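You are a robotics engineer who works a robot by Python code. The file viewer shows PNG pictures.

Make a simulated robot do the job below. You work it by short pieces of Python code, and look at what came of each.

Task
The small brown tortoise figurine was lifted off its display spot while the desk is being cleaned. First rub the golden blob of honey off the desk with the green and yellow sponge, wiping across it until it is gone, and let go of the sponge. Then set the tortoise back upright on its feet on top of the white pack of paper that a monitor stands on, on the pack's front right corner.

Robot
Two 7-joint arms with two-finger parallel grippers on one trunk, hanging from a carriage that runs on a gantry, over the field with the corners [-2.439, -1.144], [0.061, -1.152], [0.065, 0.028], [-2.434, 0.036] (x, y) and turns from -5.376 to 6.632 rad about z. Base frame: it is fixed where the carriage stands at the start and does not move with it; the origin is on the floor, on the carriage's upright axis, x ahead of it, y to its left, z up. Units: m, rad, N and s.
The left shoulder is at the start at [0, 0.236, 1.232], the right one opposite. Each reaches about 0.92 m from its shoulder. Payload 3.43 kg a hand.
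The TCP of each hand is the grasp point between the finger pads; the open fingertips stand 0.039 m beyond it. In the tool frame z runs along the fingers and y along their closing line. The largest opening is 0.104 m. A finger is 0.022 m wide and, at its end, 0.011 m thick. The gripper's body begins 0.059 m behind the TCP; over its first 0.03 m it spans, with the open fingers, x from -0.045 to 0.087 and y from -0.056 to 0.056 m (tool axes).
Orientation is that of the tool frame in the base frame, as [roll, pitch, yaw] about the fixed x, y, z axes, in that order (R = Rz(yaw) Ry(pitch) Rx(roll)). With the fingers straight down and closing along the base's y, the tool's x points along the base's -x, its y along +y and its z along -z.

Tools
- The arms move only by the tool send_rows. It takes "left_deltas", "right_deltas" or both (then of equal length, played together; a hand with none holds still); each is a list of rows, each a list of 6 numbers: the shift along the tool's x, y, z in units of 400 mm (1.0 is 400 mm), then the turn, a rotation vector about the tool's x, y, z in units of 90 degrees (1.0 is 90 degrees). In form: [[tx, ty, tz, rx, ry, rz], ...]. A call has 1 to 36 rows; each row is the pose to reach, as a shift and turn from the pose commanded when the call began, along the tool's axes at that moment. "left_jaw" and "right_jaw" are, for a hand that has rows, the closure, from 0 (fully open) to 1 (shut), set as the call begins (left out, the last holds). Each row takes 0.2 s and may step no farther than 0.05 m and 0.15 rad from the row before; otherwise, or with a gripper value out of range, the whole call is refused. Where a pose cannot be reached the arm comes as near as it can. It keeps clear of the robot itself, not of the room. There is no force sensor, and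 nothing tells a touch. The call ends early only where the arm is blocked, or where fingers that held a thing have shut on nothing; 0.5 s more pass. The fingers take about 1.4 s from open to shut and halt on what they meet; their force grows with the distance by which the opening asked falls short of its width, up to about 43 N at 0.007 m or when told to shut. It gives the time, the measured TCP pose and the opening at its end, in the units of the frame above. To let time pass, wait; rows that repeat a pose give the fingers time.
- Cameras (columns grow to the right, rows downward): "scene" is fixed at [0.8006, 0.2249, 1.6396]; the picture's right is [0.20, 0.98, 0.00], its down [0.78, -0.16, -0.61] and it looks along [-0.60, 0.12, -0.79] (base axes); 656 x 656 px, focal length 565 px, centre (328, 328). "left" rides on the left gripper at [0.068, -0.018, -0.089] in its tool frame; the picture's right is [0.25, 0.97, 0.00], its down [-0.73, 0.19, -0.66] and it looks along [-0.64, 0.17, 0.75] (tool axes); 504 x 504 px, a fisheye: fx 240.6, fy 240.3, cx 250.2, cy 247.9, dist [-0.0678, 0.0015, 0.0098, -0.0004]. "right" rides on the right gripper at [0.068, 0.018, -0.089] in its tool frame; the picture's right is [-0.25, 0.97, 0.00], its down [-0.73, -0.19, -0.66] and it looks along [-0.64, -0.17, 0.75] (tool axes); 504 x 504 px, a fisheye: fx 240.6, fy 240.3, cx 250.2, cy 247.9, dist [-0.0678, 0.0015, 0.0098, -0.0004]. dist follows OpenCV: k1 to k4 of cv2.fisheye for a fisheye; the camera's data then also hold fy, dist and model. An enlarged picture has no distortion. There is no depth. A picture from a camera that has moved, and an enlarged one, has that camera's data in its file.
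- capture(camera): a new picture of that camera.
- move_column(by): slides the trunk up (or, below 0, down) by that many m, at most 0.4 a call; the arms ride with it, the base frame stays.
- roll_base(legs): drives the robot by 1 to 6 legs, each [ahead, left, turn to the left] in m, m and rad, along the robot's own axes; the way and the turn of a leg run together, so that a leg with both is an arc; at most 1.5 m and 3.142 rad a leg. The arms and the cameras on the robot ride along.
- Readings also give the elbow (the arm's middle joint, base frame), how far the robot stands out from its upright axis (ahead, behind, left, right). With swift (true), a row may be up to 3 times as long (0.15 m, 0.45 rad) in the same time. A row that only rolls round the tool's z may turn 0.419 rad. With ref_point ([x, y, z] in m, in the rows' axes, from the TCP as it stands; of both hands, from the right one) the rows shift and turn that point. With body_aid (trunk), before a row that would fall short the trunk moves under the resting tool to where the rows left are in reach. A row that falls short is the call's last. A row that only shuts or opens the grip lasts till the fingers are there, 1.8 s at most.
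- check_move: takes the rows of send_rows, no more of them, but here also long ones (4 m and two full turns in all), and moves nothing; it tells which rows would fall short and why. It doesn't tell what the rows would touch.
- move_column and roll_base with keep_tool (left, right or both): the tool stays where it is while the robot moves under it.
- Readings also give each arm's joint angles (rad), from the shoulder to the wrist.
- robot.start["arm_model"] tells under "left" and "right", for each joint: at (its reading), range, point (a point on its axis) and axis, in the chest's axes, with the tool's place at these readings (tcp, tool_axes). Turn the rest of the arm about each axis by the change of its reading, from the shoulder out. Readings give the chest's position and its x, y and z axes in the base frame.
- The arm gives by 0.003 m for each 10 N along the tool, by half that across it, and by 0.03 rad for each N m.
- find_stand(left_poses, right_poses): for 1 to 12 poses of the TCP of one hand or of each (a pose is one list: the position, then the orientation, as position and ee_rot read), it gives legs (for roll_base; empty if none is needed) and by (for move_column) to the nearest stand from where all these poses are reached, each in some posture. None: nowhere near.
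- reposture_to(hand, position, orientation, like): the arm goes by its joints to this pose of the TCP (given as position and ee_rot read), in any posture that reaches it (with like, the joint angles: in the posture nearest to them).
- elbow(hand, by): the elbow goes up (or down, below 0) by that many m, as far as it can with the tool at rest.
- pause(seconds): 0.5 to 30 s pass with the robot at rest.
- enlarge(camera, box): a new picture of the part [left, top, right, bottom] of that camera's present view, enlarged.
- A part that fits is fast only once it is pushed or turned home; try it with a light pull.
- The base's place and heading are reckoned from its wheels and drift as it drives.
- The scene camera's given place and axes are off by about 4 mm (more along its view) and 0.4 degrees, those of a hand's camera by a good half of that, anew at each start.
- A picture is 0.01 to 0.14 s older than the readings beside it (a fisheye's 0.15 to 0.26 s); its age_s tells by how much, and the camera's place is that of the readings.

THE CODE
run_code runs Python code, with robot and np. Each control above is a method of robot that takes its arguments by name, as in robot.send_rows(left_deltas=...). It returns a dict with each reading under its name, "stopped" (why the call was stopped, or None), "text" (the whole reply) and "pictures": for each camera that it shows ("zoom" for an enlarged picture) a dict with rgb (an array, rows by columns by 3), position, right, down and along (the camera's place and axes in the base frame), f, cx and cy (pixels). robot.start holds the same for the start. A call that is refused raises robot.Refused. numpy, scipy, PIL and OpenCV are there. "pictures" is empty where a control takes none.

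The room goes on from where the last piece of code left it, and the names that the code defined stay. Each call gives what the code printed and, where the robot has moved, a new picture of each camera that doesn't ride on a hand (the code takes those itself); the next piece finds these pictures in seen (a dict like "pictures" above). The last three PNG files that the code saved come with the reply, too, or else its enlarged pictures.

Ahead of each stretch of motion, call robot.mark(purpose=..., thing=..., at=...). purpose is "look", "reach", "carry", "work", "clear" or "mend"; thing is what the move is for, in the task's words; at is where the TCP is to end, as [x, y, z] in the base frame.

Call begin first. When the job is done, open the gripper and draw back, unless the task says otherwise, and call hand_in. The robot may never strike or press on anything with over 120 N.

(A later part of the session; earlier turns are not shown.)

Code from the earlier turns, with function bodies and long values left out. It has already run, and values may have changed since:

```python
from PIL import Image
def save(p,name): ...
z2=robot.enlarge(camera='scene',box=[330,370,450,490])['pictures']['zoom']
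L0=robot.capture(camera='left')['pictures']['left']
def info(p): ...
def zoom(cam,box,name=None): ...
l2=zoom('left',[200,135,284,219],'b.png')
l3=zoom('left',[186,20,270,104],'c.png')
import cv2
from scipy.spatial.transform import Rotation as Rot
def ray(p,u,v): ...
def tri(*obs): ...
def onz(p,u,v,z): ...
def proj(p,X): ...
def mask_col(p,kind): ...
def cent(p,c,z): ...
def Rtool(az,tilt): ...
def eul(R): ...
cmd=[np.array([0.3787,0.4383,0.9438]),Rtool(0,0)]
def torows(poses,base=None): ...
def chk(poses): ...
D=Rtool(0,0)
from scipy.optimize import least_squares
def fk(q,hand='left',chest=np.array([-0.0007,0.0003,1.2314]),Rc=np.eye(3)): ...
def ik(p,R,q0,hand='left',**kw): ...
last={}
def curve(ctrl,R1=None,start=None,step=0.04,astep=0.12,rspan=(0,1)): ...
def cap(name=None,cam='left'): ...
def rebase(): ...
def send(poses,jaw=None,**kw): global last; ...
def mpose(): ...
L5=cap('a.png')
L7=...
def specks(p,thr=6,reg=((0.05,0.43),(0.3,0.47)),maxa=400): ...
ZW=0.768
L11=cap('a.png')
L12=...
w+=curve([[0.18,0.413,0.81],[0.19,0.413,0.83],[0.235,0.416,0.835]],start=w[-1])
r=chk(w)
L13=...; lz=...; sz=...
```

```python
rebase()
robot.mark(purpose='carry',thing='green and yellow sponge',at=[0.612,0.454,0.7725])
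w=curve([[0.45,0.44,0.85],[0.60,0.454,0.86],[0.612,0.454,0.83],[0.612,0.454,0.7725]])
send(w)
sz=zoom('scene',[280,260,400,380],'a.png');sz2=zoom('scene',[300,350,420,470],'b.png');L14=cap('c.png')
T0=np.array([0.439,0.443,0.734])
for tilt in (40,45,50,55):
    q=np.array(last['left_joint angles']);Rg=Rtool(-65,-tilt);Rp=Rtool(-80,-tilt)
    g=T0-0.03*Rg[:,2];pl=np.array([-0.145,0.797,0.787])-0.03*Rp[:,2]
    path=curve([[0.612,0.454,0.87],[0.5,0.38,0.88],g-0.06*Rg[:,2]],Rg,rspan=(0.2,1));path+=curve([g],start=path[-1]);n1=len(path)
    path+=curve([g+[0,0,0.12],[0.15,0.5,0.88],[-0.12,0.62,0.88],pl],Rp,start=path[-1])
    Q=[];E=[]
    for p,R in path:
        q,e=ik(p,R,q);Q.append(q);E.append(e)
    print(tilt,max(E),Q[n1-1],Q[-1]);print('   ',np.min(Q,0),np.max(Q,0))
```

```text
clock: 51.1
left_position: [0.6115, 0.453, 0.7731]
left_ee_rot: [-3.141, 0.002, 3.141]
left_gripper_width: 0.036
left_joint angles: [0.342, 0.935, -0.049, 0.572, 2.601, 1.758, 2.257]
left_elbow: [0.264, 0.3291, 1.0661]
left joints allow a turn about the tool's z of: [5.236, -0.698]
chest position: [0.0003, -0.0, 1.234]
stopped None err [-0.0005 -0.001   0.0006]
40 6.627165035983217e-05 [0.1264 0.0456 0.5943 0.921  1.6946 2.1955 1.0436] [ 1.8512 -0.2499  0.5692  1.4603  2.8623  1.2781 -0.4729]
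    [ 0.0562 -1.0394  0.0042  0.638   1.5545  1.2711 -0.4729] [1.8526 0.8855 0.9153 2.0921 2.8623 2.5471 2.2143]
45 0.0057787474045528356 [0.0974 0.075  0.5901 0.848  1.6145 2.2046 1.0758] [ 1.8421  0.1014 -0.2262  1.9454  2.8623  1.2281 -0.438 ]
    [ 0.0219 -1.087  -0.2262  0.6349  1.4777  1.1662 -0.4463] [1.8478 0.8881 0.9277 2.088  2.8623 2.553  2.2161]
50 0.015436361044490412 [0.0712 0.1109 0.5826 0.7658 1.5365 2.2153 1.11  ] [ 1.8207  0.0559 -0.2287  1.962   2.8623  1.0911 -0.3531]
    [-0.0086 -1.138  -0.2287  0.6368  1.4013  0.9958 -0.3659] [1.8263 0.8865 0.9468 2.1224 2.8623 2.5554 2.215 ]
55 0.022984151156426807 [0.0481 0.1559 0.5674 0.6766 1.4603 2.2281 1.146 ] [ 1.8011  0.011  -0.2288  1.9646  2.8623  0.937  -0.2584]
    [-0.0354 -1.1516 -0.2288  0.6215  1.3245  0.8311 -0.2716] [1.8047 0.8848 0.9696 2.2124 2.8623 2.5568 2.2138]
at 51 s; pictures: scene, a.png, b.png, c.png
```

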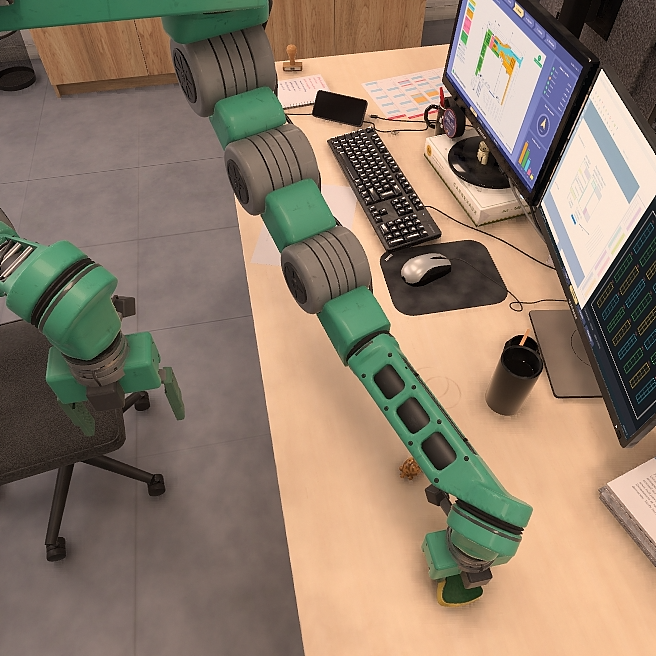

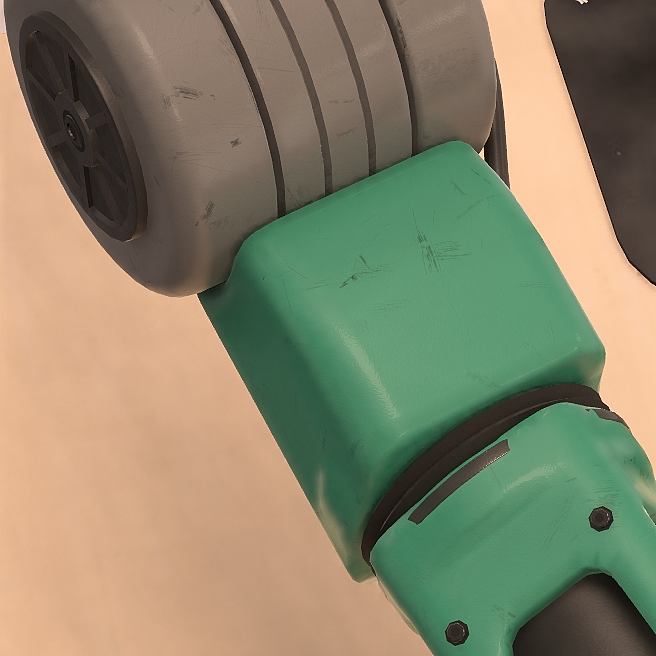

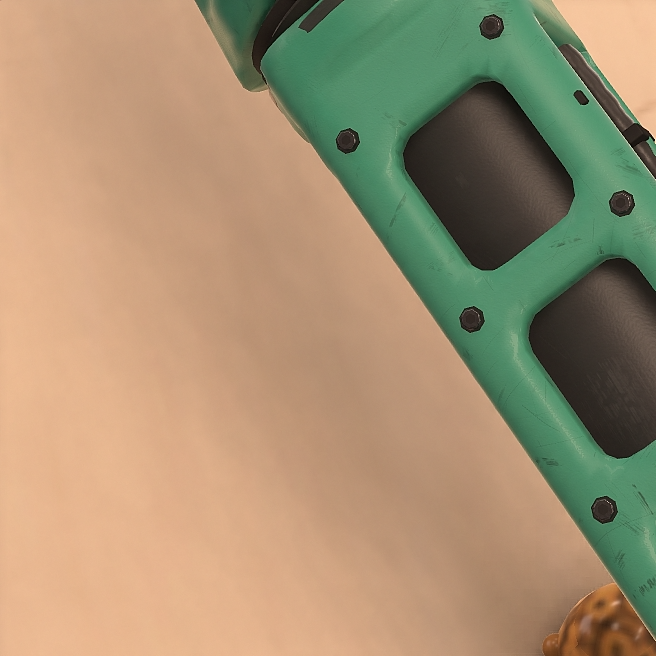

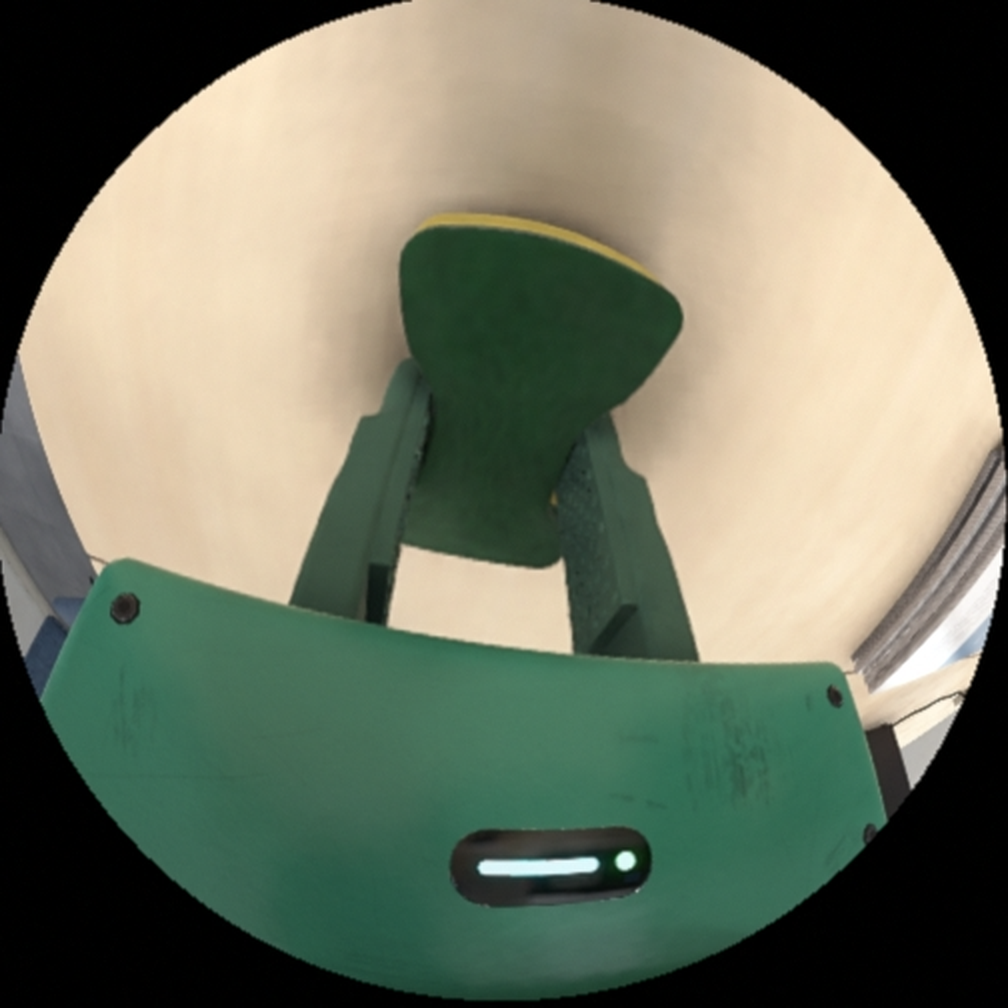

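```python
for dz in (0,-0.06):
 for azp in (-58,-65,-72):
  for tilt in (42,46,50):
    ch=np.array([0,0,1.234+dz])
    q=np.array(last['left_joint angles']);Rg=Rtool(-65,-tilt);Rp=Rtool(azp,-tilt)
    g=T0-0.03*Rg[:,2];pl=np.array([-0.145,0.797,0.787])-0.03*Rp[:,2]
    path=curve([[0.612,0.454,0.87],[0.5,0.38,0.88],g-0.06*Rg[:,2]],Rg,rspan=(0.2,1));path+=curve([g],start=path[-1]);n1=len(path)
    path+=curve([g+[0,0,0.14],[0.2,0.56,0.90],[-0.1,0.68,0.90],pl],Rp,start=path[-1])
    Q=[];E=[]
    for p,R in path:
        q,e=ik(p,R,q,chest=ch);Q.append(q);E.append(e)
    print(dz,azp,tilt,round(max(E),4),Q[-1],'q2min',round(np.min(Q,0)[1],2),'q5max',round(np.max(Q,0)[4],2))
```

```text
0 -58 42 0.0 [ 1.7079 -0.3051  0.7028  1.3344  2.4757  1.2546  0.1313] q2min -0.82 q5max 2.56
0 -58 46 0.0 [ 1.6958 -0.3517  0.7159  1.3386  2.4558  1.151   0.2107] q2min -0.86 q5max 2.56
0 -58 50 0.0 [ 1.684  -0.3975  0.7354  1.3305  2.424   1.0467  0.3006] q2min -0.89 q5max 2.56
0 -65 42 0.0 [ 1.7525 -0.3279  0.7031  1.3596  2.6115  1.2062 -0.0371] q2min -0.85 q5max 2.61
0 -65 46 0.0 [ 1.7449 -0.3759  0.7141  1.3672  2.6122  1.0925  0.0302] q2min -0.88 q5max 2.61
0 -65 50 0.0 [ 1.7374 -0.4246  0.7345  1.3604  2.6035  0.975   0.1063] q2min -0.92 q5max 2.6
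0 -72 42 0.0 [ 1.7996 -0.338   0.7002  1.3744  2.7504  1.1813 -0.2239] q2min -0.87 q5max 2.75
0 -72 46 0.0 [ 1.797  -0.3874  0.7113  1.3829  2.7757  1.0615 -0.1749] q2min -0.91 q5max 2.78
0 -72 50 0.0 [ 1.7944 -0.4374  0.7318  1.377   2.7974  0.9365 -0.1225] q2min -0.95 q5max 2.8
-0.06 -58 42 0.0 [ 1.7079 -0.4468  1.0408  1.218   2.4557  1.3485  0.0715] q2min -1.02 q5max 2.46
-0.06 -58 46 0.0 [ 1.6958 -0.5022  1.056   1.2284  2.4435  1.2417  0.1478] q2min -1.06 q5max 2.44
-0.06 -58 50 0.0 [ 1.684  -0.5622  1.0882  1.218   2.4213  1.1298  0.2357] q2min -1.11 q5max 2.44
-0.06 -65 42 0.0 [ 1.7525 -0.4681  1.0336  1.2515  2.5868  1.3053 -0.0886] q2min -1.04 q5max 2.59
-0.06 -65 46 0.0 [ 1.7449 -0.5253  1.047   1.2655  2.5938  1.1892 -0.0231] q2min -1.08 q5max 2.59
-0.06 -65 50 0.0 [ 1.7374 -0.5828  1.0683  1.2657  2.593   1.0686  0.0497] q2min -1.12 q5max 2.59
-0.06 -72 42 0.0 [ 1.7996 -0.4774  1.0271  1.2705  2.7195  1.2834 -0.2643] q2min -1.06 q5max 2.72
-0.06 -72 46 0.0 [ 1.797  -0.5347  1.0378  1.2876  2.7484  1.1626 -0.2149] q2min -1.1 q5max 2.75
-0.06 -72 50 0.0 [ 1.7944 -0.5931  1.0582  1.2896  2.7745  1.0355 -0.1625] q2min -1.15 q5max 2.77
at 51 s; pictures: none, as the robot has not moved
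```

```python
rebase()
Rg=Rtool(-65,-46)
g=T0-0.03*Rg[:,2];pre=g-0.035*Rg[:,2]+[0,0,0.018]
w=curve([[0.612,0.454,0.86],[0.58,0.43,0.87],[0.49,0.385,0.85],pre],Rg,rspan=(0.17,0.97),astep=0.135)
for p,R in w:
    tips=np.array([p+R@[x,y,0.039] for x in(-.011,.011) for y in(-.052,.052)]);print(p,tips[:,2].min().round(3),tips[:,0].max().round(3))
r=chk(w)
if 'every row' in r['text']:
    robot.mark(purpose='clear',thing='green and yellow sponge',at=list(map(float,cmd[0])))
    send([tuple(cmd)],jaw=0.2)
    robot.mark(purpose='reach',thing='small brown tortoise figurine',at=list(map(float,g)))
    send(w)
    L15=cap('c.png');sz=zoom('scene',[290,255,410,375],'a.png');sz2=zoom('scene',[300,350,420,470],'b.png')
```

```text
[0.6112 0.4529 0.7879] 0.749 0.622
[0.6067 0.4501 0.8169] 0.778 0.618
[0.6001 0.4459 0.832 ] 0.791 0.613
[0.5915 0.441  0.8417] 0.798 0.608
[0.5808 0.435  0.8481] 0.803 0.6
[0.5681 0.4284 0.8513] 0.805 0.59
[0.5537 0.4214 0.8517] 0.806 0.578
[0.538  0.4146 0.8494] 0.804 0.565
[0.5217 0.4082 0.8447] 0.8 0.552
[0.5052 0.4029 0.8376] 0.794 0.538
[0.4893 0.3992 0.8283] 0.787 0.524
[0.4749 0.3977 0.8168] 0.779 0.512
[0.465  0.3985 0.8062] 0.77 0.503
[0.4588 0.4006 0.7972] 0.762 0.497
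every row is in reach
clock: 52.2
left_position: [0.6118, 0.4533, 0.7729]
left_ee_rot: [-3.141, 0.002, 3.141]
left_gripper_width: 0.0828
left_joint angles: [0.342, 0.939, -0.051, 0.571, 2.602, 1.754, 2.258]
left_elbow: [0.264, 0.3291, 1.0661]
left joints allow a turn about the tool's z of: [5.236, -0.698]
chest position: [0.0004, -0.0, 1.234]
stopped None err [ 0.0003  0.0003 -0.0002]
clock: 55.4
left_position: [0.4592, 0.4001, 0.7959]
left_ee_rot: [-3.133, -0.8, 2.001]
left_gripper_width: 0.0828
left_joint angles: [0.049, 0.098, 0.602, 0.894, 1.485, 2.374, 0.937]
left_elbow: [0.1468, 0.2425, 0.9722]
left joints allow a turn about the tool's z of: [4.189, -2.094]
chest position: [-0.0, -0.0, 1.234]
stopped None err [ 0.0004 -0.0005 -0.0013]
at 56 s; pictures: scene, c.png, a.png, b.png
```

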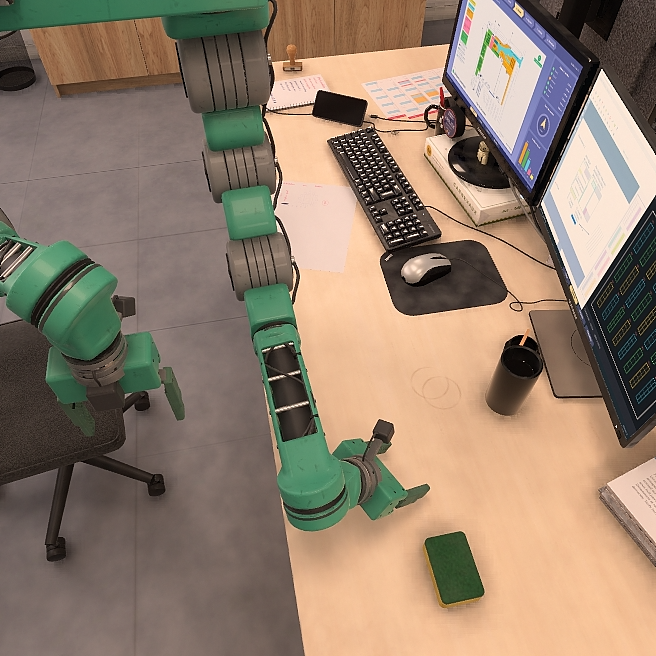

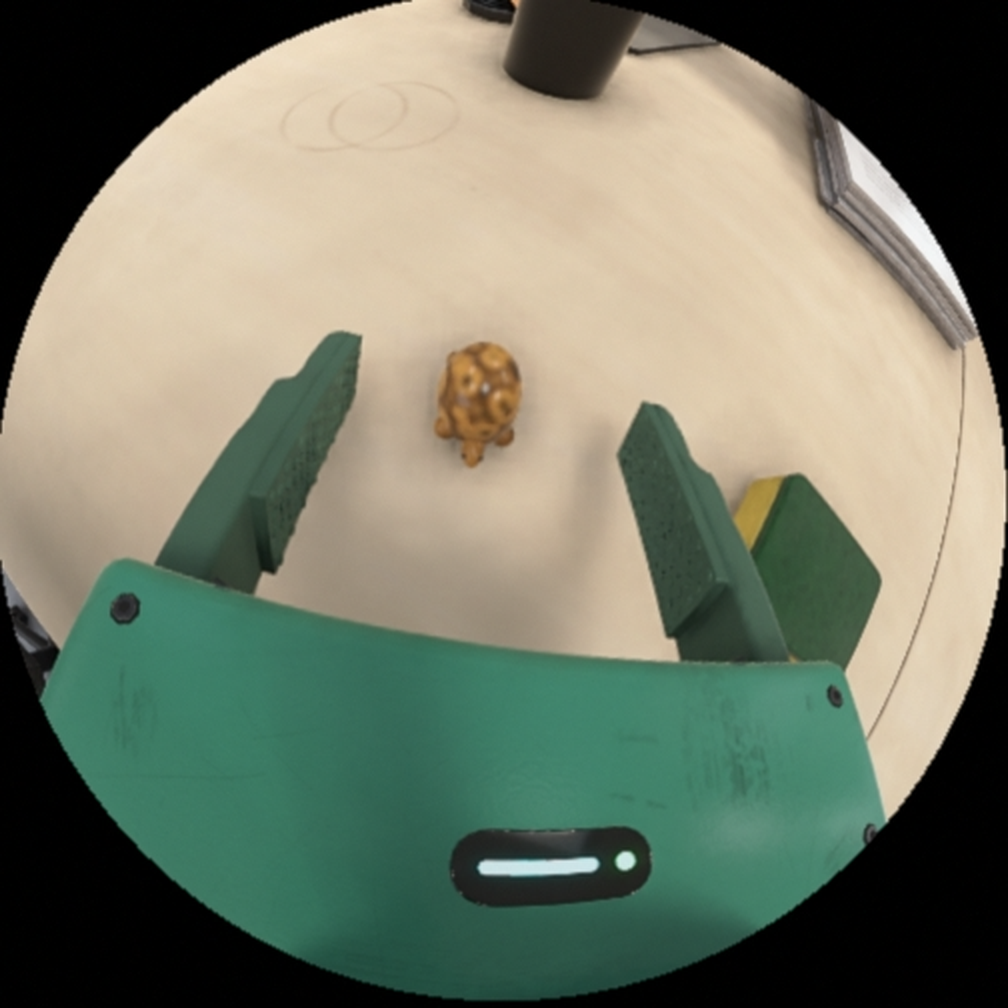

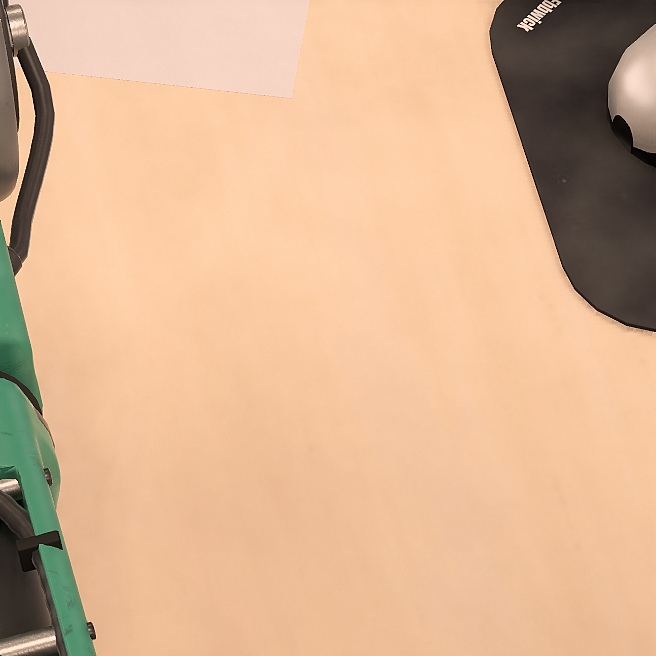

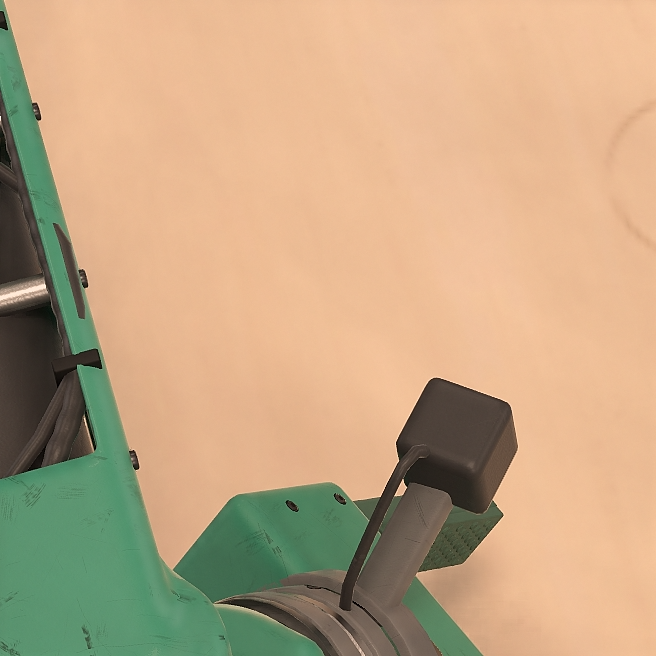

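```python
t1=zoom('left',[198,160,282,244],'a.png');t2=zoom('right',[420,105,470,155],'b.png');pose15=mpose()
# ring stains as flat marks: rectify and fit their centres in each view
from scipy.ndimage import map_coordinates,gaussian_filter
from scipy.optimize import minimize
def projN(p,X):
    d=X-p['position'];c=np.stack([d@p['right'],d@p['down'],d@p['along']],-1)
    if p.get('model')=='fisheye':
        r=np.hypot(c[...,0],c[...,1]);t=np.arctan2(r,c[...,2]);k=p['dist'];td=t*(1+k[0]*t**2+k[1]*t**4+k[2]*t**6+k[3]*t**8)
        return np.stack([p['cx']+p['f']*td*c[...,0]/r,p['cy']+p['fy']*td*c[...,1]/r],-1)
    return np.stack([p['cx']+p['f']*c[...,0]/c[...,2],p['cy']+p['f']*c[...,1]/c[...,2]],-1)
def rect(p,x0,x1,y0,y1,z,res=0.0005):
    xs=np.arange(x0,x1,res);ys=np.arange(y1,y0,-res);X=np.stack(list(np.meshgrid(xs,ys))+[np.full((len(ys),len(xs)),z)],-1)
    uv=projN(p,X).astype(np.float32);return cv2.remap(p['rgb'],uv[...,0],uv[...,1],cv2.INTER_CUBIC)
sr=zoom('scene',[385,335,495,445])
views=dict(sr=sr,L0=L0,L5=L5,L7=L7,L11=L11,L12=L12,L15=L15,L13=L13)
ims=[]
for k,p in views.items():
    g_=rect(p,0.2,0.38,0.46,0.62,0.725)[...,2].astype(float);g_=g_/gaussian_filter(g_,6);ims.append(np.clip((g_-1)*1500+160,0,255).astype(np.uint8))
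Image.fromarray(np.vstack([np.hstack(ims[:4]),np.hstack(ims[4:])])).save('c.png')
```

```text
code30:18: RuntimeWarning: invalid value encountered in divide
  g_=rect(p,0.2,0.38,0.46,0.62,0.725)[...,2].astype(float);g_=g_/gaussian_filter(g_,6);ims.append(np.clip((g_-1)*1500+160,0,255).astype(np.uint8))
code30:18: RuntimeWarning: invalid value encountered in cast
  g_=rect(p,0.2,0.38,0.46,0.62,0.725)[...,2].astype(float);g_=g_/gaussian_filter(g_,6);ims.append(np.clip((g_-1)*1500+160,0,255).astype(np.uint8))
at 56 s; pictures: a.png, b.png, c.png
```

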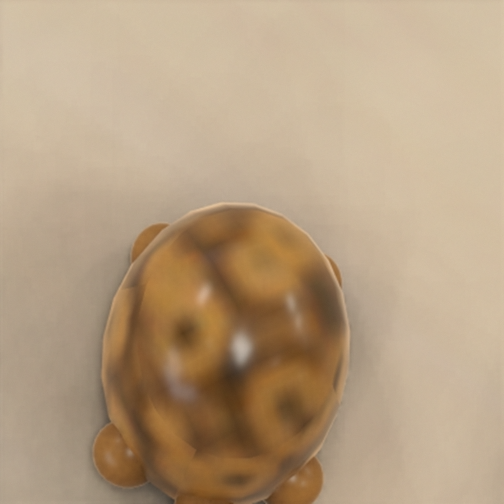

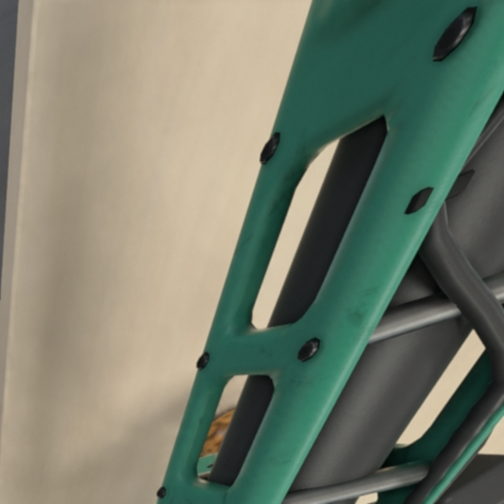

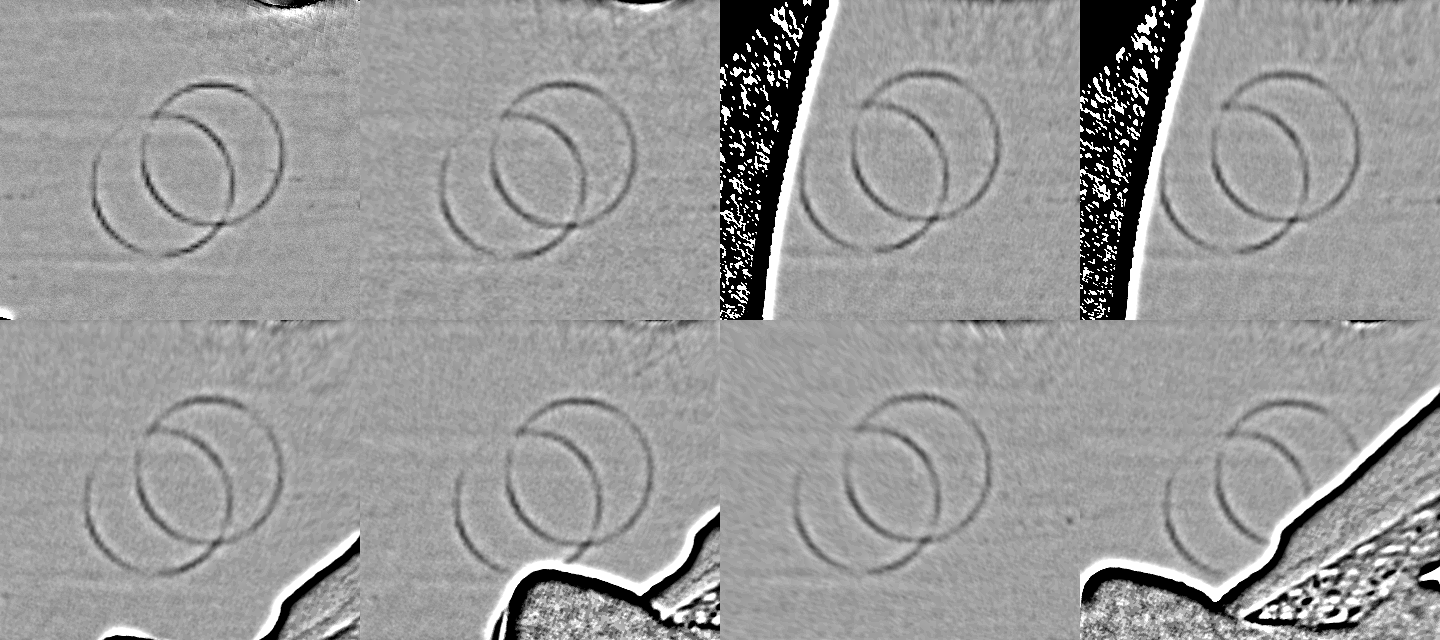

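```python
import warnings;warnings.filterwarnings('ignore')
t1=zoom('left',[195,155,285,245],'a.png');t1b=zoom('left',[190,165,290,265],'b.png')
obs=[] # view name, point name, uv
th=np.linspace(0,2*np.pi,180,endpoint=False)
init=dict(sr=(213,154),L0=(204,155),L5=(207,145),L7=(207,146),L11=(209,150),L12=(220,151),L15=(198,148))
for k,c0 in init.items():
    p=views[k];g_=rect(p,0.2,0.38,0.46,0.62,0.725)[...,2].astype(float)+1;g_=gaussian_filter(np.clip(g_/gaussian_filter(g_,6),0.93,1.02),1.5)
    f=lambda a:map_coordinates(g_,[a[1]+a[3]*np.sin(th),a[0]+a[2]*np.cos(th)],order=1).mean()
    a=minimize(f,[c0[0],c0[1],71,71],method='Nelder-Mead',options=dict(xatol=1e-3,fatol=1e-9,initial_simplex=np.array([c0[0],c0[1],71,71])+np.r_[np.zeros((1,4)),np.eye(4)*1.5])).x
    print(k,a)
    for j,(dx,dy) in enumerate([(1,0),(0,1),(-1,0),(0,-1)]):
        X=np.array([0.2+(a[0]+dx*a[2])*0.0005,0.62-(a[1]+dy*a[3])*0.0005,0.725]);obs.append((k,'ring%d'%j,ray(p,*proj(p,X))))
```

```text
sr [212.0518 154.4272  69.7303  69.956 ]
L0 [202.7271 155.0836  70.8526  71.2572]
L5 [204.8348 146.      72.5406  73.1108]
L7 [205.1607 147.0668  72.4219  73.1115]
L11 [208.7853 150.8482  71.4267  71.9954]
L12 [218.5751 152.3003  71.5993  71.9381]
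L15 [197.2382 148.5894  71.4401  71.9843]
at 56 s; pictures: a.png, b.png
```

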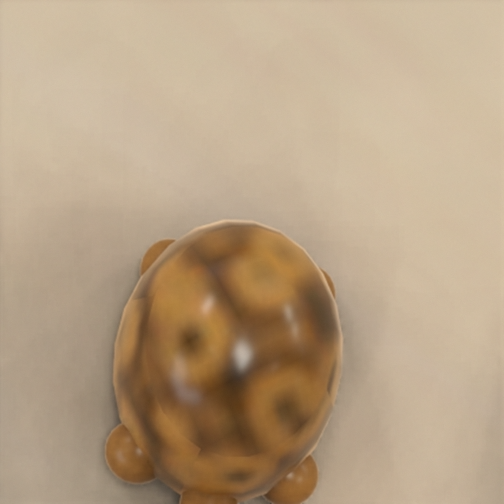

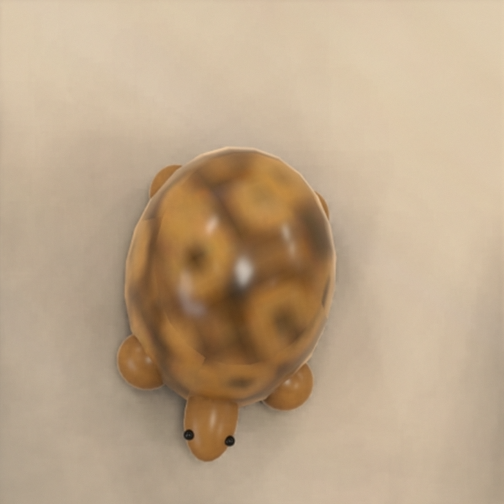

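```python
f1=zoom('left',[140,150,220,230]);f2=zoom('left',[285,185,365,265]);f3=zoom('scene',[385,465,445,525])
from PIL import ImageDraw
def overlay(p,name,pts,scale=2):
    im=Image.fromarray(p['rgb']).resize((p['rgb'].shape[1]*scale,p['rgb'].shape[0]*scale),Image.LANCZOS);d=ImageDraw.Draw(im)
    for X in pts:
        u,v=(proj(p,X))*scale;d.ellipse([u-2,v-2,u+2,v+2],fill=(255,0,0));print(name,round(u,1),round(v,1))
    im.save(name)
pm,Rm=pose15;hw=last['left_gripper_width']/2
tips=[pm+Rm@np.array([x,s*y,0.039]) for s in(-1,1) for y in(hw,hw+0.011) for x in(-.011,.011)]
overlay(f1,'a.png',tips[:4]);overlay(f2,'b.png',tips[4:]);overlay(f3,'c.png',tips[4:],1)
```

```text
a.png 566.6 618.6
a.png 591.3 252.1
a.png 372.2 574.7
a.png 375.5 197.8
b.png 222.8 505.2
b.png 382.2 189.7
b.png 387.4 542.4
b.png 560.8 234.5
c.png 356.6 250.9
c.png 448.8 149.8
c.png 407.0 309.4
c.png 500.2 208.1
at 56 s; pictures: a.png, b.png, c.png
```

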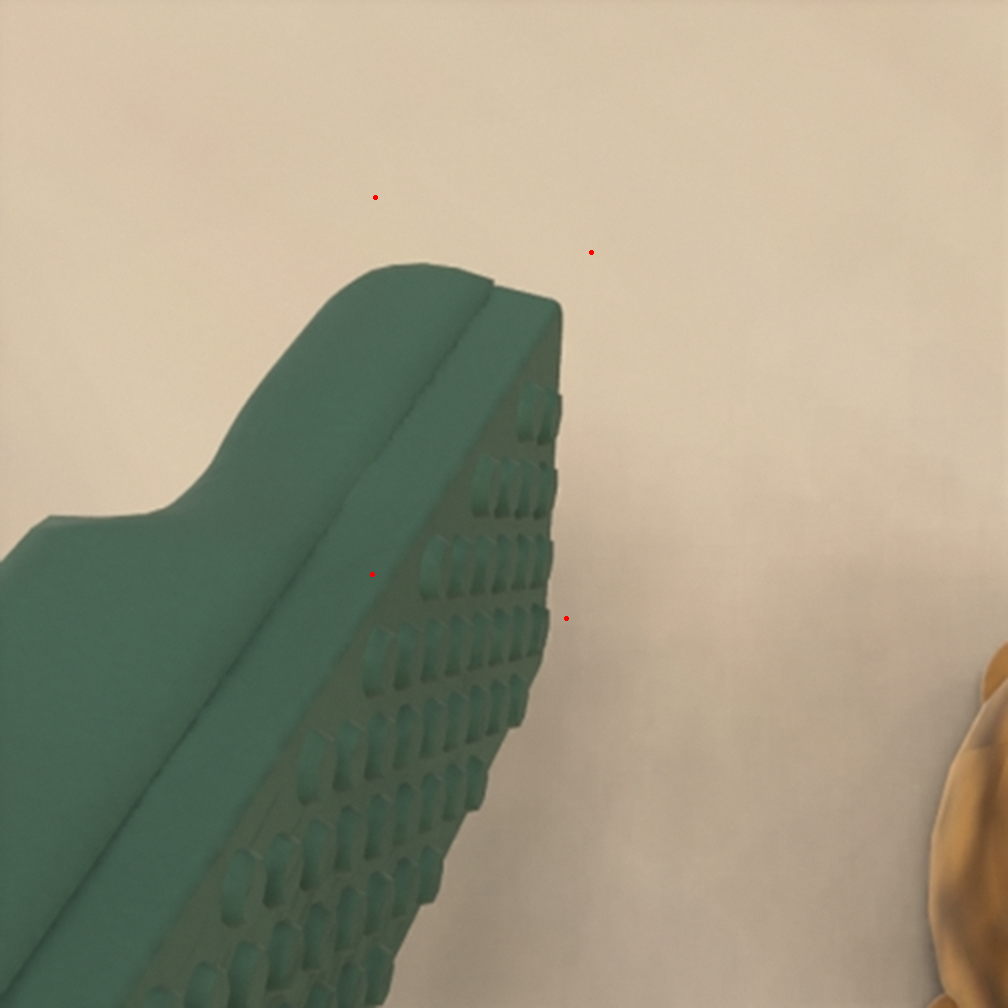

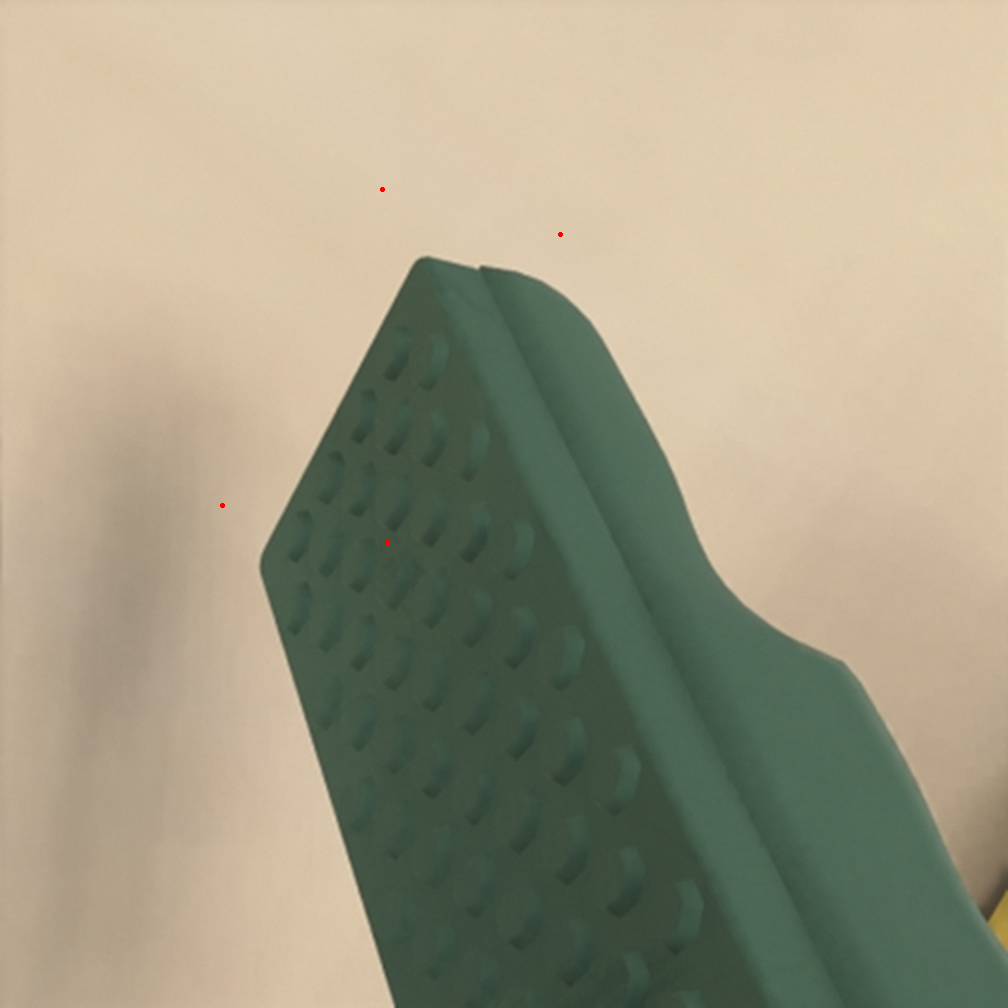

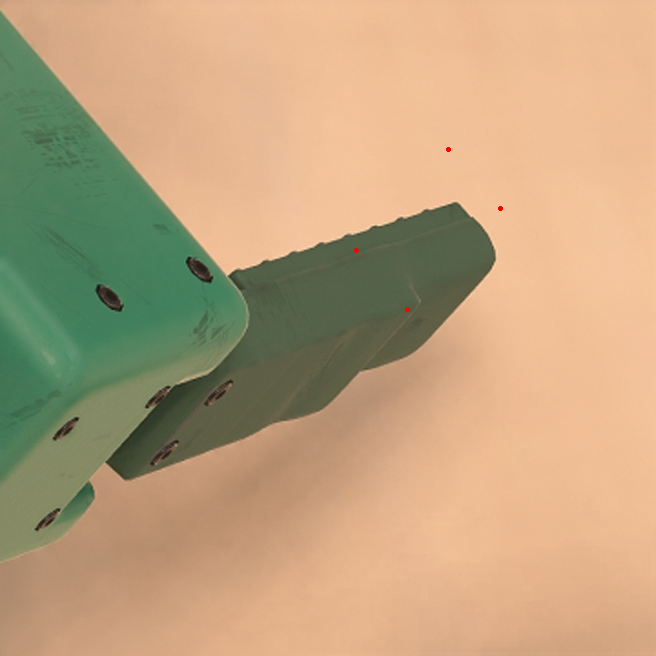

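```python
Rc15=np.c_[L15['right'],L15['down'],L15['along']]
Rtc=pose15[1].T@Rc15;ptc=pose15[1].T@(L15['position']-pose15[0]);print(ptc)
def camR(p):
    U,_,V=np.linalg.svd(np.c_[p['right'],p['down'],p['along']]);return U@V
O=[] # (camera kind, view id, picture, point, unit dir in camera axes, sigma rad)
def add(kind,vid,p,name,u,v,sig):
    o,d=ray(p,u,v);O.append((kind,vid,p,name,camR(p).T@d,sig))
for k,name,(o,d) in obs:
    p=views[k];O.append(('s' if k=='sr' else 'l','S' if k=='sr' else k,p,name,camR(p).T@d,0.0003 if k=='sr' else 0.001))
add('s','S',z2,'eyeA',387.5,571.5,.0003);add('s','S',z2,'eyeB',402,585.5,.0003)
add('l','L0',l2,'eyeA',166,270,.001);add('l','L0',l2,'eyeB',173,293,.001)
add('l','L15',t1b,'eyeA',189,435,.001);add('l','L15',t1b,'eyeB',230,441,.001)
add('s','S',z2,'footA',391,538,.0008);add('s','S',z2,'footB',441,589,.0008);add('l','L0',l2,'footA',197,221,.002)
add('l','L15',t1b,'footA',144,362,.002);add('l','L15',t1b,'footB',287,384,.002)
for kind,vid,p in(('s','S',z2),('l','L0',l3)):
    c,_=cent(p,mask_col(p,'honey'),0.73);u,v=proj(p,np.r_[c/1000,0.73]);add(kind,vid,p,'ringhoney',u,v,.0005 if kind=='s' else .001)
add('l','L15',f1,'F-+',562/2,302/2,.002);add('l','L15',f1,'F--',540/2,665/2,.004);add('l','L15',f2,'F++',421/2,255/2,.002);add('l','L15',f2,'F+-',259/2,564/2,.002)
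add('s','S',f3,'F++',458,202,.0004)
def bundle(O,extra=None,verbose=True):
    names=sorted({o[3] for o in O if o[3][0]!='F'});vids=sorted({o[1] for o in O if o[0]=='l'})
    X0=[]
    for n in names:
        A=np.zeros((3,3));b=np.zeros(3)
        for o in O:
            if o[3]==n:
                d=camR(o[2])@o[4];M=np.eye(3)-np.outer(d,d);A+=M;b+=M@o[2]['position']
        X0.append(np.linalg.solve(A,b))
    x0=np.r_[np.zeros(15),0.728,np.zeros(6*len(vids)),np.ravel(X0)];nv=16+6*len(vids)
    def campose(x,kind,vid,p):
        R=camR(p);t=np.array(p['position'],float);e=x[0:6] if kind=='l' else x[6:12]
        t=t+R@e[:3];R=R@Rot.from_rotvec(e[3:]).as_matrix()
        if kind=='l' and vid in vids:
            i=16+6*vids.index(vid);dR=Rot.from_rotvec(x[i+3:i+6]).as_matrix();tcp=p['position']-camR(p)@Rtc.T@ptc
            t=tcp+x[i:i+3]+dR@(t-tcp);R=dR@R
        return t,R
    def res(x):
        P=dict(zip(names,x[nv:].reshape(-1,3)));r=[]
        i=16+6*vids.index('L15');pt=pose15[0]+x[i:i+3];Rt=Rot.from_rotvec(x[i+3:i+6]).as_matrix()@pose15[1]
        for kind,vid,p,n,d,s in O:
            if n[0]=='F': X=pt+Rt@np.array([(1 if n[2]=='+' else -1)*(0.0105+x[12]),(1 if n[1]=='+' else -1)*(0.0414+0.0007+x[13]),0.0385+x[14]])
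            else: X=P[n]
            t,R=campose(x,kind,vid,p);c=R.T@(X-t);r+=list((c/np.linalg.norm(c)-d)/s)
        r+=list(x[:3]/[.002,.002,.003])+list(x[3:6]/.004)+list(x[6:9]/[.004,.004,.006])+list(x[9:12]/.007)+list(x[12:15]/[.0005,.0005,.001])
        for j in range(len(vids)): r+=list(x[16+6*j:19+6*j]/.0007)+list(x[19+6*j:22+6*j]/.002)
        r+=[(P[n][2]-x[15])/.0003 for n in names if n.startswith('ring')]
        if extra: r+=extra(P,x)
        return np.array(r)
    s=least_squares(res,x0,x_scale=0.001);x=s.x;sd=np.sqrt(np.diag(np.linalg.inv(s.jac.T@s.jac)))
    P=dict(zip(names,x[nv:].reshape(-1,3)))
    if verbose:
        print('chi2',2*s.cost,'left',x[:6],'scene',x[6:12],'finger',x[12:15],'desk',x[15],sd[15])
        for j,v in enumerate(vids): print(v,x[16+6*j:22+6*j])
        for j,n in enumerate(names): print(n,P[n],sd[nv+3*j:nv+3*j+3])
    def fix(p,kind,vid=None):
        t,R=campose(x,kind,vid,p);q=dict(p);q.update(position=t,right=R[:,0],down=R[:,1],along=R[:,2]);return q
    return x,P,fix
x,P,fix=bundle(O)
tb=fix(t1b,'l','L15')
for z in (x[15]+0.008,x[15]+0.012):
    out=np.array([onz(tb,u,v,z)[:2] for u,v in [(232,147),(185,162),(150,200),(130,245),(125,290),(133,335),(162,383),(240,404),(295,372),(322,325),(336,268),(330,225),(310,182),(275,157)]])
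    print(z,cv2.fitEllipse((out*1000).astype(np.float32)))
d=P['footB']-P['footA'];print('lateral dir',np.degrees(np.arctan2(d[1],d[0])))
```

```text
[ 0.0657 -0.0168 -0.0891]
chi2 3828.7275217286096 left [ 0.0043 -0.0063  0.0208  0.0071 -0.0328 -0.0227] scene [ 0.0012 -0.0401  0.0175 -0.0449 -0.0095  0.0198] finger [-0.0027 -0.0053 -0.0017] desk 0.7178801858045626 0.0009928317271521874
L0 [-0.0012 -0.0048  0.0073 -0.0063  0.0016 -0.0149]
L11 [ 0.0039  0.0003  0.0017  0.0021 -0.0042 -0.0045]
L12 [-0.0006 -0.0006 -0.0004 -0.0007  0.0006  0.0001]
L15 [-0.003   0.0057 -0.0155 -0.0047  0.0023  0.0154]
L5 [ 0.001  -0.0005  0.0029  0.0047  0.0004  0.0001]
L7 [ 0.001  -0.0003  0.0035  0.0054  0.0005  0.    ]
eyeA [0.451  0.4044 0.733 ] [0.0006 0.0005 0.0012]
eyeB [0.4556 0.407  0.7332] [0.0006 0.0005 0.0011]
footA [0.4404 0.4089 0.7246] [0.0006 0.0006 0.0016]
footB [0.4572 0.4172 0.7289] [0.0006 0.0007 0.0026]
ring0 [0.3428 0.5279 0.7181] [0.0006 0.0006 0.001 ]
ring1 [0.3103 0.496  0.7183] [0.0006 0.0006 0.001 ]
ring2 [0.2776 0.5284 0.7177] [0.0006 0.0007 0.001 ]
ring3 [0.3102 0.5605 0.7172] [0.0006 0.0008 0.001 ]
ringhoney [0.2917 0.3752 0.718 ] [0.0006 0.0006 0.001 ]
0.7258801858045626 ((442.82958984375, 423.6649475097656), (26.946834564208984, 34.41310119628906), 25.67139434814453)
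0.7298801858045626 ((443.072021484375, 422.8362731933594), (26.201597213745117, 33.461368560791016), 25.67129898071289)
lateral dir 26.306530335489427
at 56 s; pictures: none, as the robot has not moved
```

```python
def now():
    global last
    r=robot.capture(camera='left')
    if 'left_position' in r: last=r
    return r['pictures']['left']
L15b=now();print(last['text']);print(L15b['position'],L15['position'],t1b['position'],f1['position'])
R00=Rot.from_euler('xyz',robot.start['left_ee_rot']).as_matrix()
Rtc=R00.T@camR(L0);ptc=R00.T@(L0['position']-robot.start['left_position']);print(ptc)
def toolpose(p):
    R=camR(p)@Rtc.T;return p['position']-R@ptc,R
print(toolpose(L15b)[0],eul(toolpose(L15b)[1]),pose15[0])
def ringfit(p,c0):
    g_=rect(p,0.2,0.38,0.46,0.62,0.725)[...,2].astype(float)+1;g_=gaussian_filter(np.clip(g_/gaussian_filter(g_,6),0.93,1.02),1.5)
    f=lambda a:map_coordinates(g_,[a[1]+a[3]*np.sin(th),a[0]+a[2]*np.cos(th)],order=1).mean()
    c0=min(((c0[0]+i,c0[1]+j) for i in range(-15,16) for j in range(-15,16)),key=lambda c:f([c[0],c[1],71.5,71.5]))
    return minimize(f,[c0[0],c0[1],71,71],method='Nelder-Mead',options=dict(xatol=1e-3,fatol=1e-9,initial_simplex=np.array([c0[0],c0[1],71,71])+np.r_[np.zeros((1,4)),np.eye(4)*1.5])).x
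print(ringfit(L15b,(200,150)))
for n in sorted({o[3] for o in O}):
    print(n)
    for o in O:
        if o[3]==n:
            d=camR(o[2])@o[4];z=0.73 if n.startswith(('ring','foot')) else 0.735 if n[0]=='e' else 0.777 if n[2]=='+' else 0.761
            print('    ',o[1],o[2]['position']+d*(z-o[2]['position'][2])/d[2])
```

```text
clock: 55.4
left_position: [0.4592, 0.4001, 0.7959]
left_ee_rot: [-3.133, -0.8, 2.001]
left_gripper_width: 0.0828
left_joint angles: [0.049, 0.098, 0.602, 0.894, 1.485, 2.374, 0.937]
left_elbow: [0.1468, 0.2425, 0.9722]
right_position: [0.4006, 0.0499, 1.0212]
right_ee_rot: [-3.141, 0.0, -3.141]
right_gripper_width: 0.1042
right_joint angles: [-0.618, -0.152, 1.595, 0.614, 1.854, 2.854, 2.471]
right_elbow: [0.1145, -0.153, 1.0893]
left joints allow a turn about the tool's z of: [4.189, -2.094]
trunk travel left (down, up): [-0.248, 0.392]
robot x, y, heading: [-0.0006, 0.0027, -0.004]
stands out: [0.591, 0.099, 0.452, 0.335]
chest position: [-0.0, -0.0, 1.234]
chest axes: [[1.0, 0.0, -0.0003], [0.0, 1.0, 0.0], [0.0003, 0.0, 1.0]]
[0.4522 0.3768 0.9052] [0.4522 0.3768 0.9052] [0.4522 0.3768 0.9052] [0.4522 0.3768 0.9052]
[ 0.067  -0.0194 -0.0887]
[0.4623 0.4007 0.7954] [-3.1391 -0.8035  2.005 ] [0.4592 0.4001 0.7959]
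[196.549  148.6533  71.6373  72.0479]
F++
     L15 [0.4853 0.4478 0.777 ]
     S [0.4896 0.4486 0.777 ]
F+-
     L15 [0.4918 0.4342 0.761 ]
F-+
     L15 [0.407  0.4117 0.777 ]
F--
     L15 [0.4133 0.3978 0.761 ]
eyeA
     S [0.4507 0.4214 0.735 ]
     L0 [0.4479 0.4195 0.735 ]
     L15 [0.4574 0.3923 0.735 ]
eyeB
     S [0.456  0.4245 0.735 ]
     L0 [0.4534 0.4224 0.735 ]
     L15 [0.463  0.3952 0.735 ]
footA
     S [0.4384 0.4265 0.73  ]
     L0 [0.4357 0.4247 0.73  ]
     L15 [0.4454 0.3979 0.73  ]
footB
     S [0.4576 0.437  0.73  ]
     L15 [0.4654 0.4083 0.73  ]
ring0
     S [0.3433 0.5411 0.73  ]
     L0 [0.3364 0.5405 0.73  ]
     L5 [0.3368 0.5404 0.73  ]
     L7 [0.3368 0.5396 0.73  ]
     L11 [0.3367 0.54   0.73  ]
     L12 [0.3423 0.5401 0.73  ]
     L15 [0.3376 0.541  0.73  ]
ring1
     S [0.3087 0.5063 0.73  ]
     L0 [0.3015 0.5054 0.73  ]
     L5 [0.3018 0.5052 0.73  ]
     L7 [0.3019 0.5045 0.73  ]
     L11 [0.3019 0.5049 0.73  ]
     L12 [0.3074 0.5051 0.73  ]
     L15 [0.3029 0.506  0.73  ]
ring2
     S [0.274  0.5411 0.73  ]
     L0 [0.2667 0.5405 0.73  ]
     L5 [0.2669 0.5404 0.73  ]
     L7 [0.2671 0.5396 0.73  ]
     L11 [0.2671 0.54   0.73  ]
     L12 [0.2724 0.5401 0.73  ]
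     L15 [0.2682 0.541  0.73  ]
ring3
     S [0.3087 0.5759 0.73  ]
     L0 [0.3015 0.5755 0.73  ]
     L5 [0.3018 0.5757 0.73  ]
     L7 [0.3019 0.5748 0.73  ]
     L11 [0.3019 0.5751 0.73  ]
     L12 [0.3074 0.5752 0.73  ]
     L15 [0.3029 0.576  0.73  ]
ringhoney
     S [0.2931 0.3872 0.73  ]
     L0 [0.2862 0.3859 0.73  ]
at 56 s; pictures: none, as the robot has not moved
```

```python
print(info(t1b));print(info(L15b))
t3=zoom('left',[190,165,290,265]);print(info(t3))
ims=[rect(p,0.38,0.50,0.37,0.49,0.738,0.0003) for p in (z2,l2,L0,L15,L15b,t1b,t3,L13)]
Image.fromarray(np.vstack([np.hstack(ims[:4]),np.hstack(ims[4:])])).save('c.png')
Image.fromarray(L15b['rgb']).resize((1008,1008),Image.LANCZOS).save('a.png');save(t3,'b.png')
```

```text
{'position': array([0.4522, 0.3768, 0.9052]), 'right': array([0.803 , 0.5683, 0.1792]), 'down': array([ 0.5865, -0.8071, -0.0678]), 'along': array([ 0.1061,  0.1595, -0.9815]), 'f': 1129.5, 'cx': 305.2, 'cy': 421.1, 'age_s': 0.228}
{'position': array([0.4522, 0.3768, 0.9052]), 'right': array([0.803 , 0.5683, 0.1792]), 'down': array([ 0.5865, -0.8071, -0.0678]), 'along': array([ 0.1061,  0.1595, -0.9815]), 'f': 240.6, 'cx': 250.2, 'cy': 247.9, 'fy': 240.3, 'dist': array([-0.0678,  0.0015,  0.0098, -0.0004]), 'model': 'fisheye', 'age_s': 0.228}
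{'position': array([0.4522, 0.3768, 0.9052]), 'right': array([0.803 , 0.5683, 0.1792]), 'down': array([ 0.5865, -0.8071, -0.0678]), 'along': array([ 0.1061,  0.1595, -0.9815]), 'f': 1129.5, 'cx': 305.2, 'cy': 421.1, 'age_s': 0.228}
at 56 s; pictures: c.png, a.png, b.png
```

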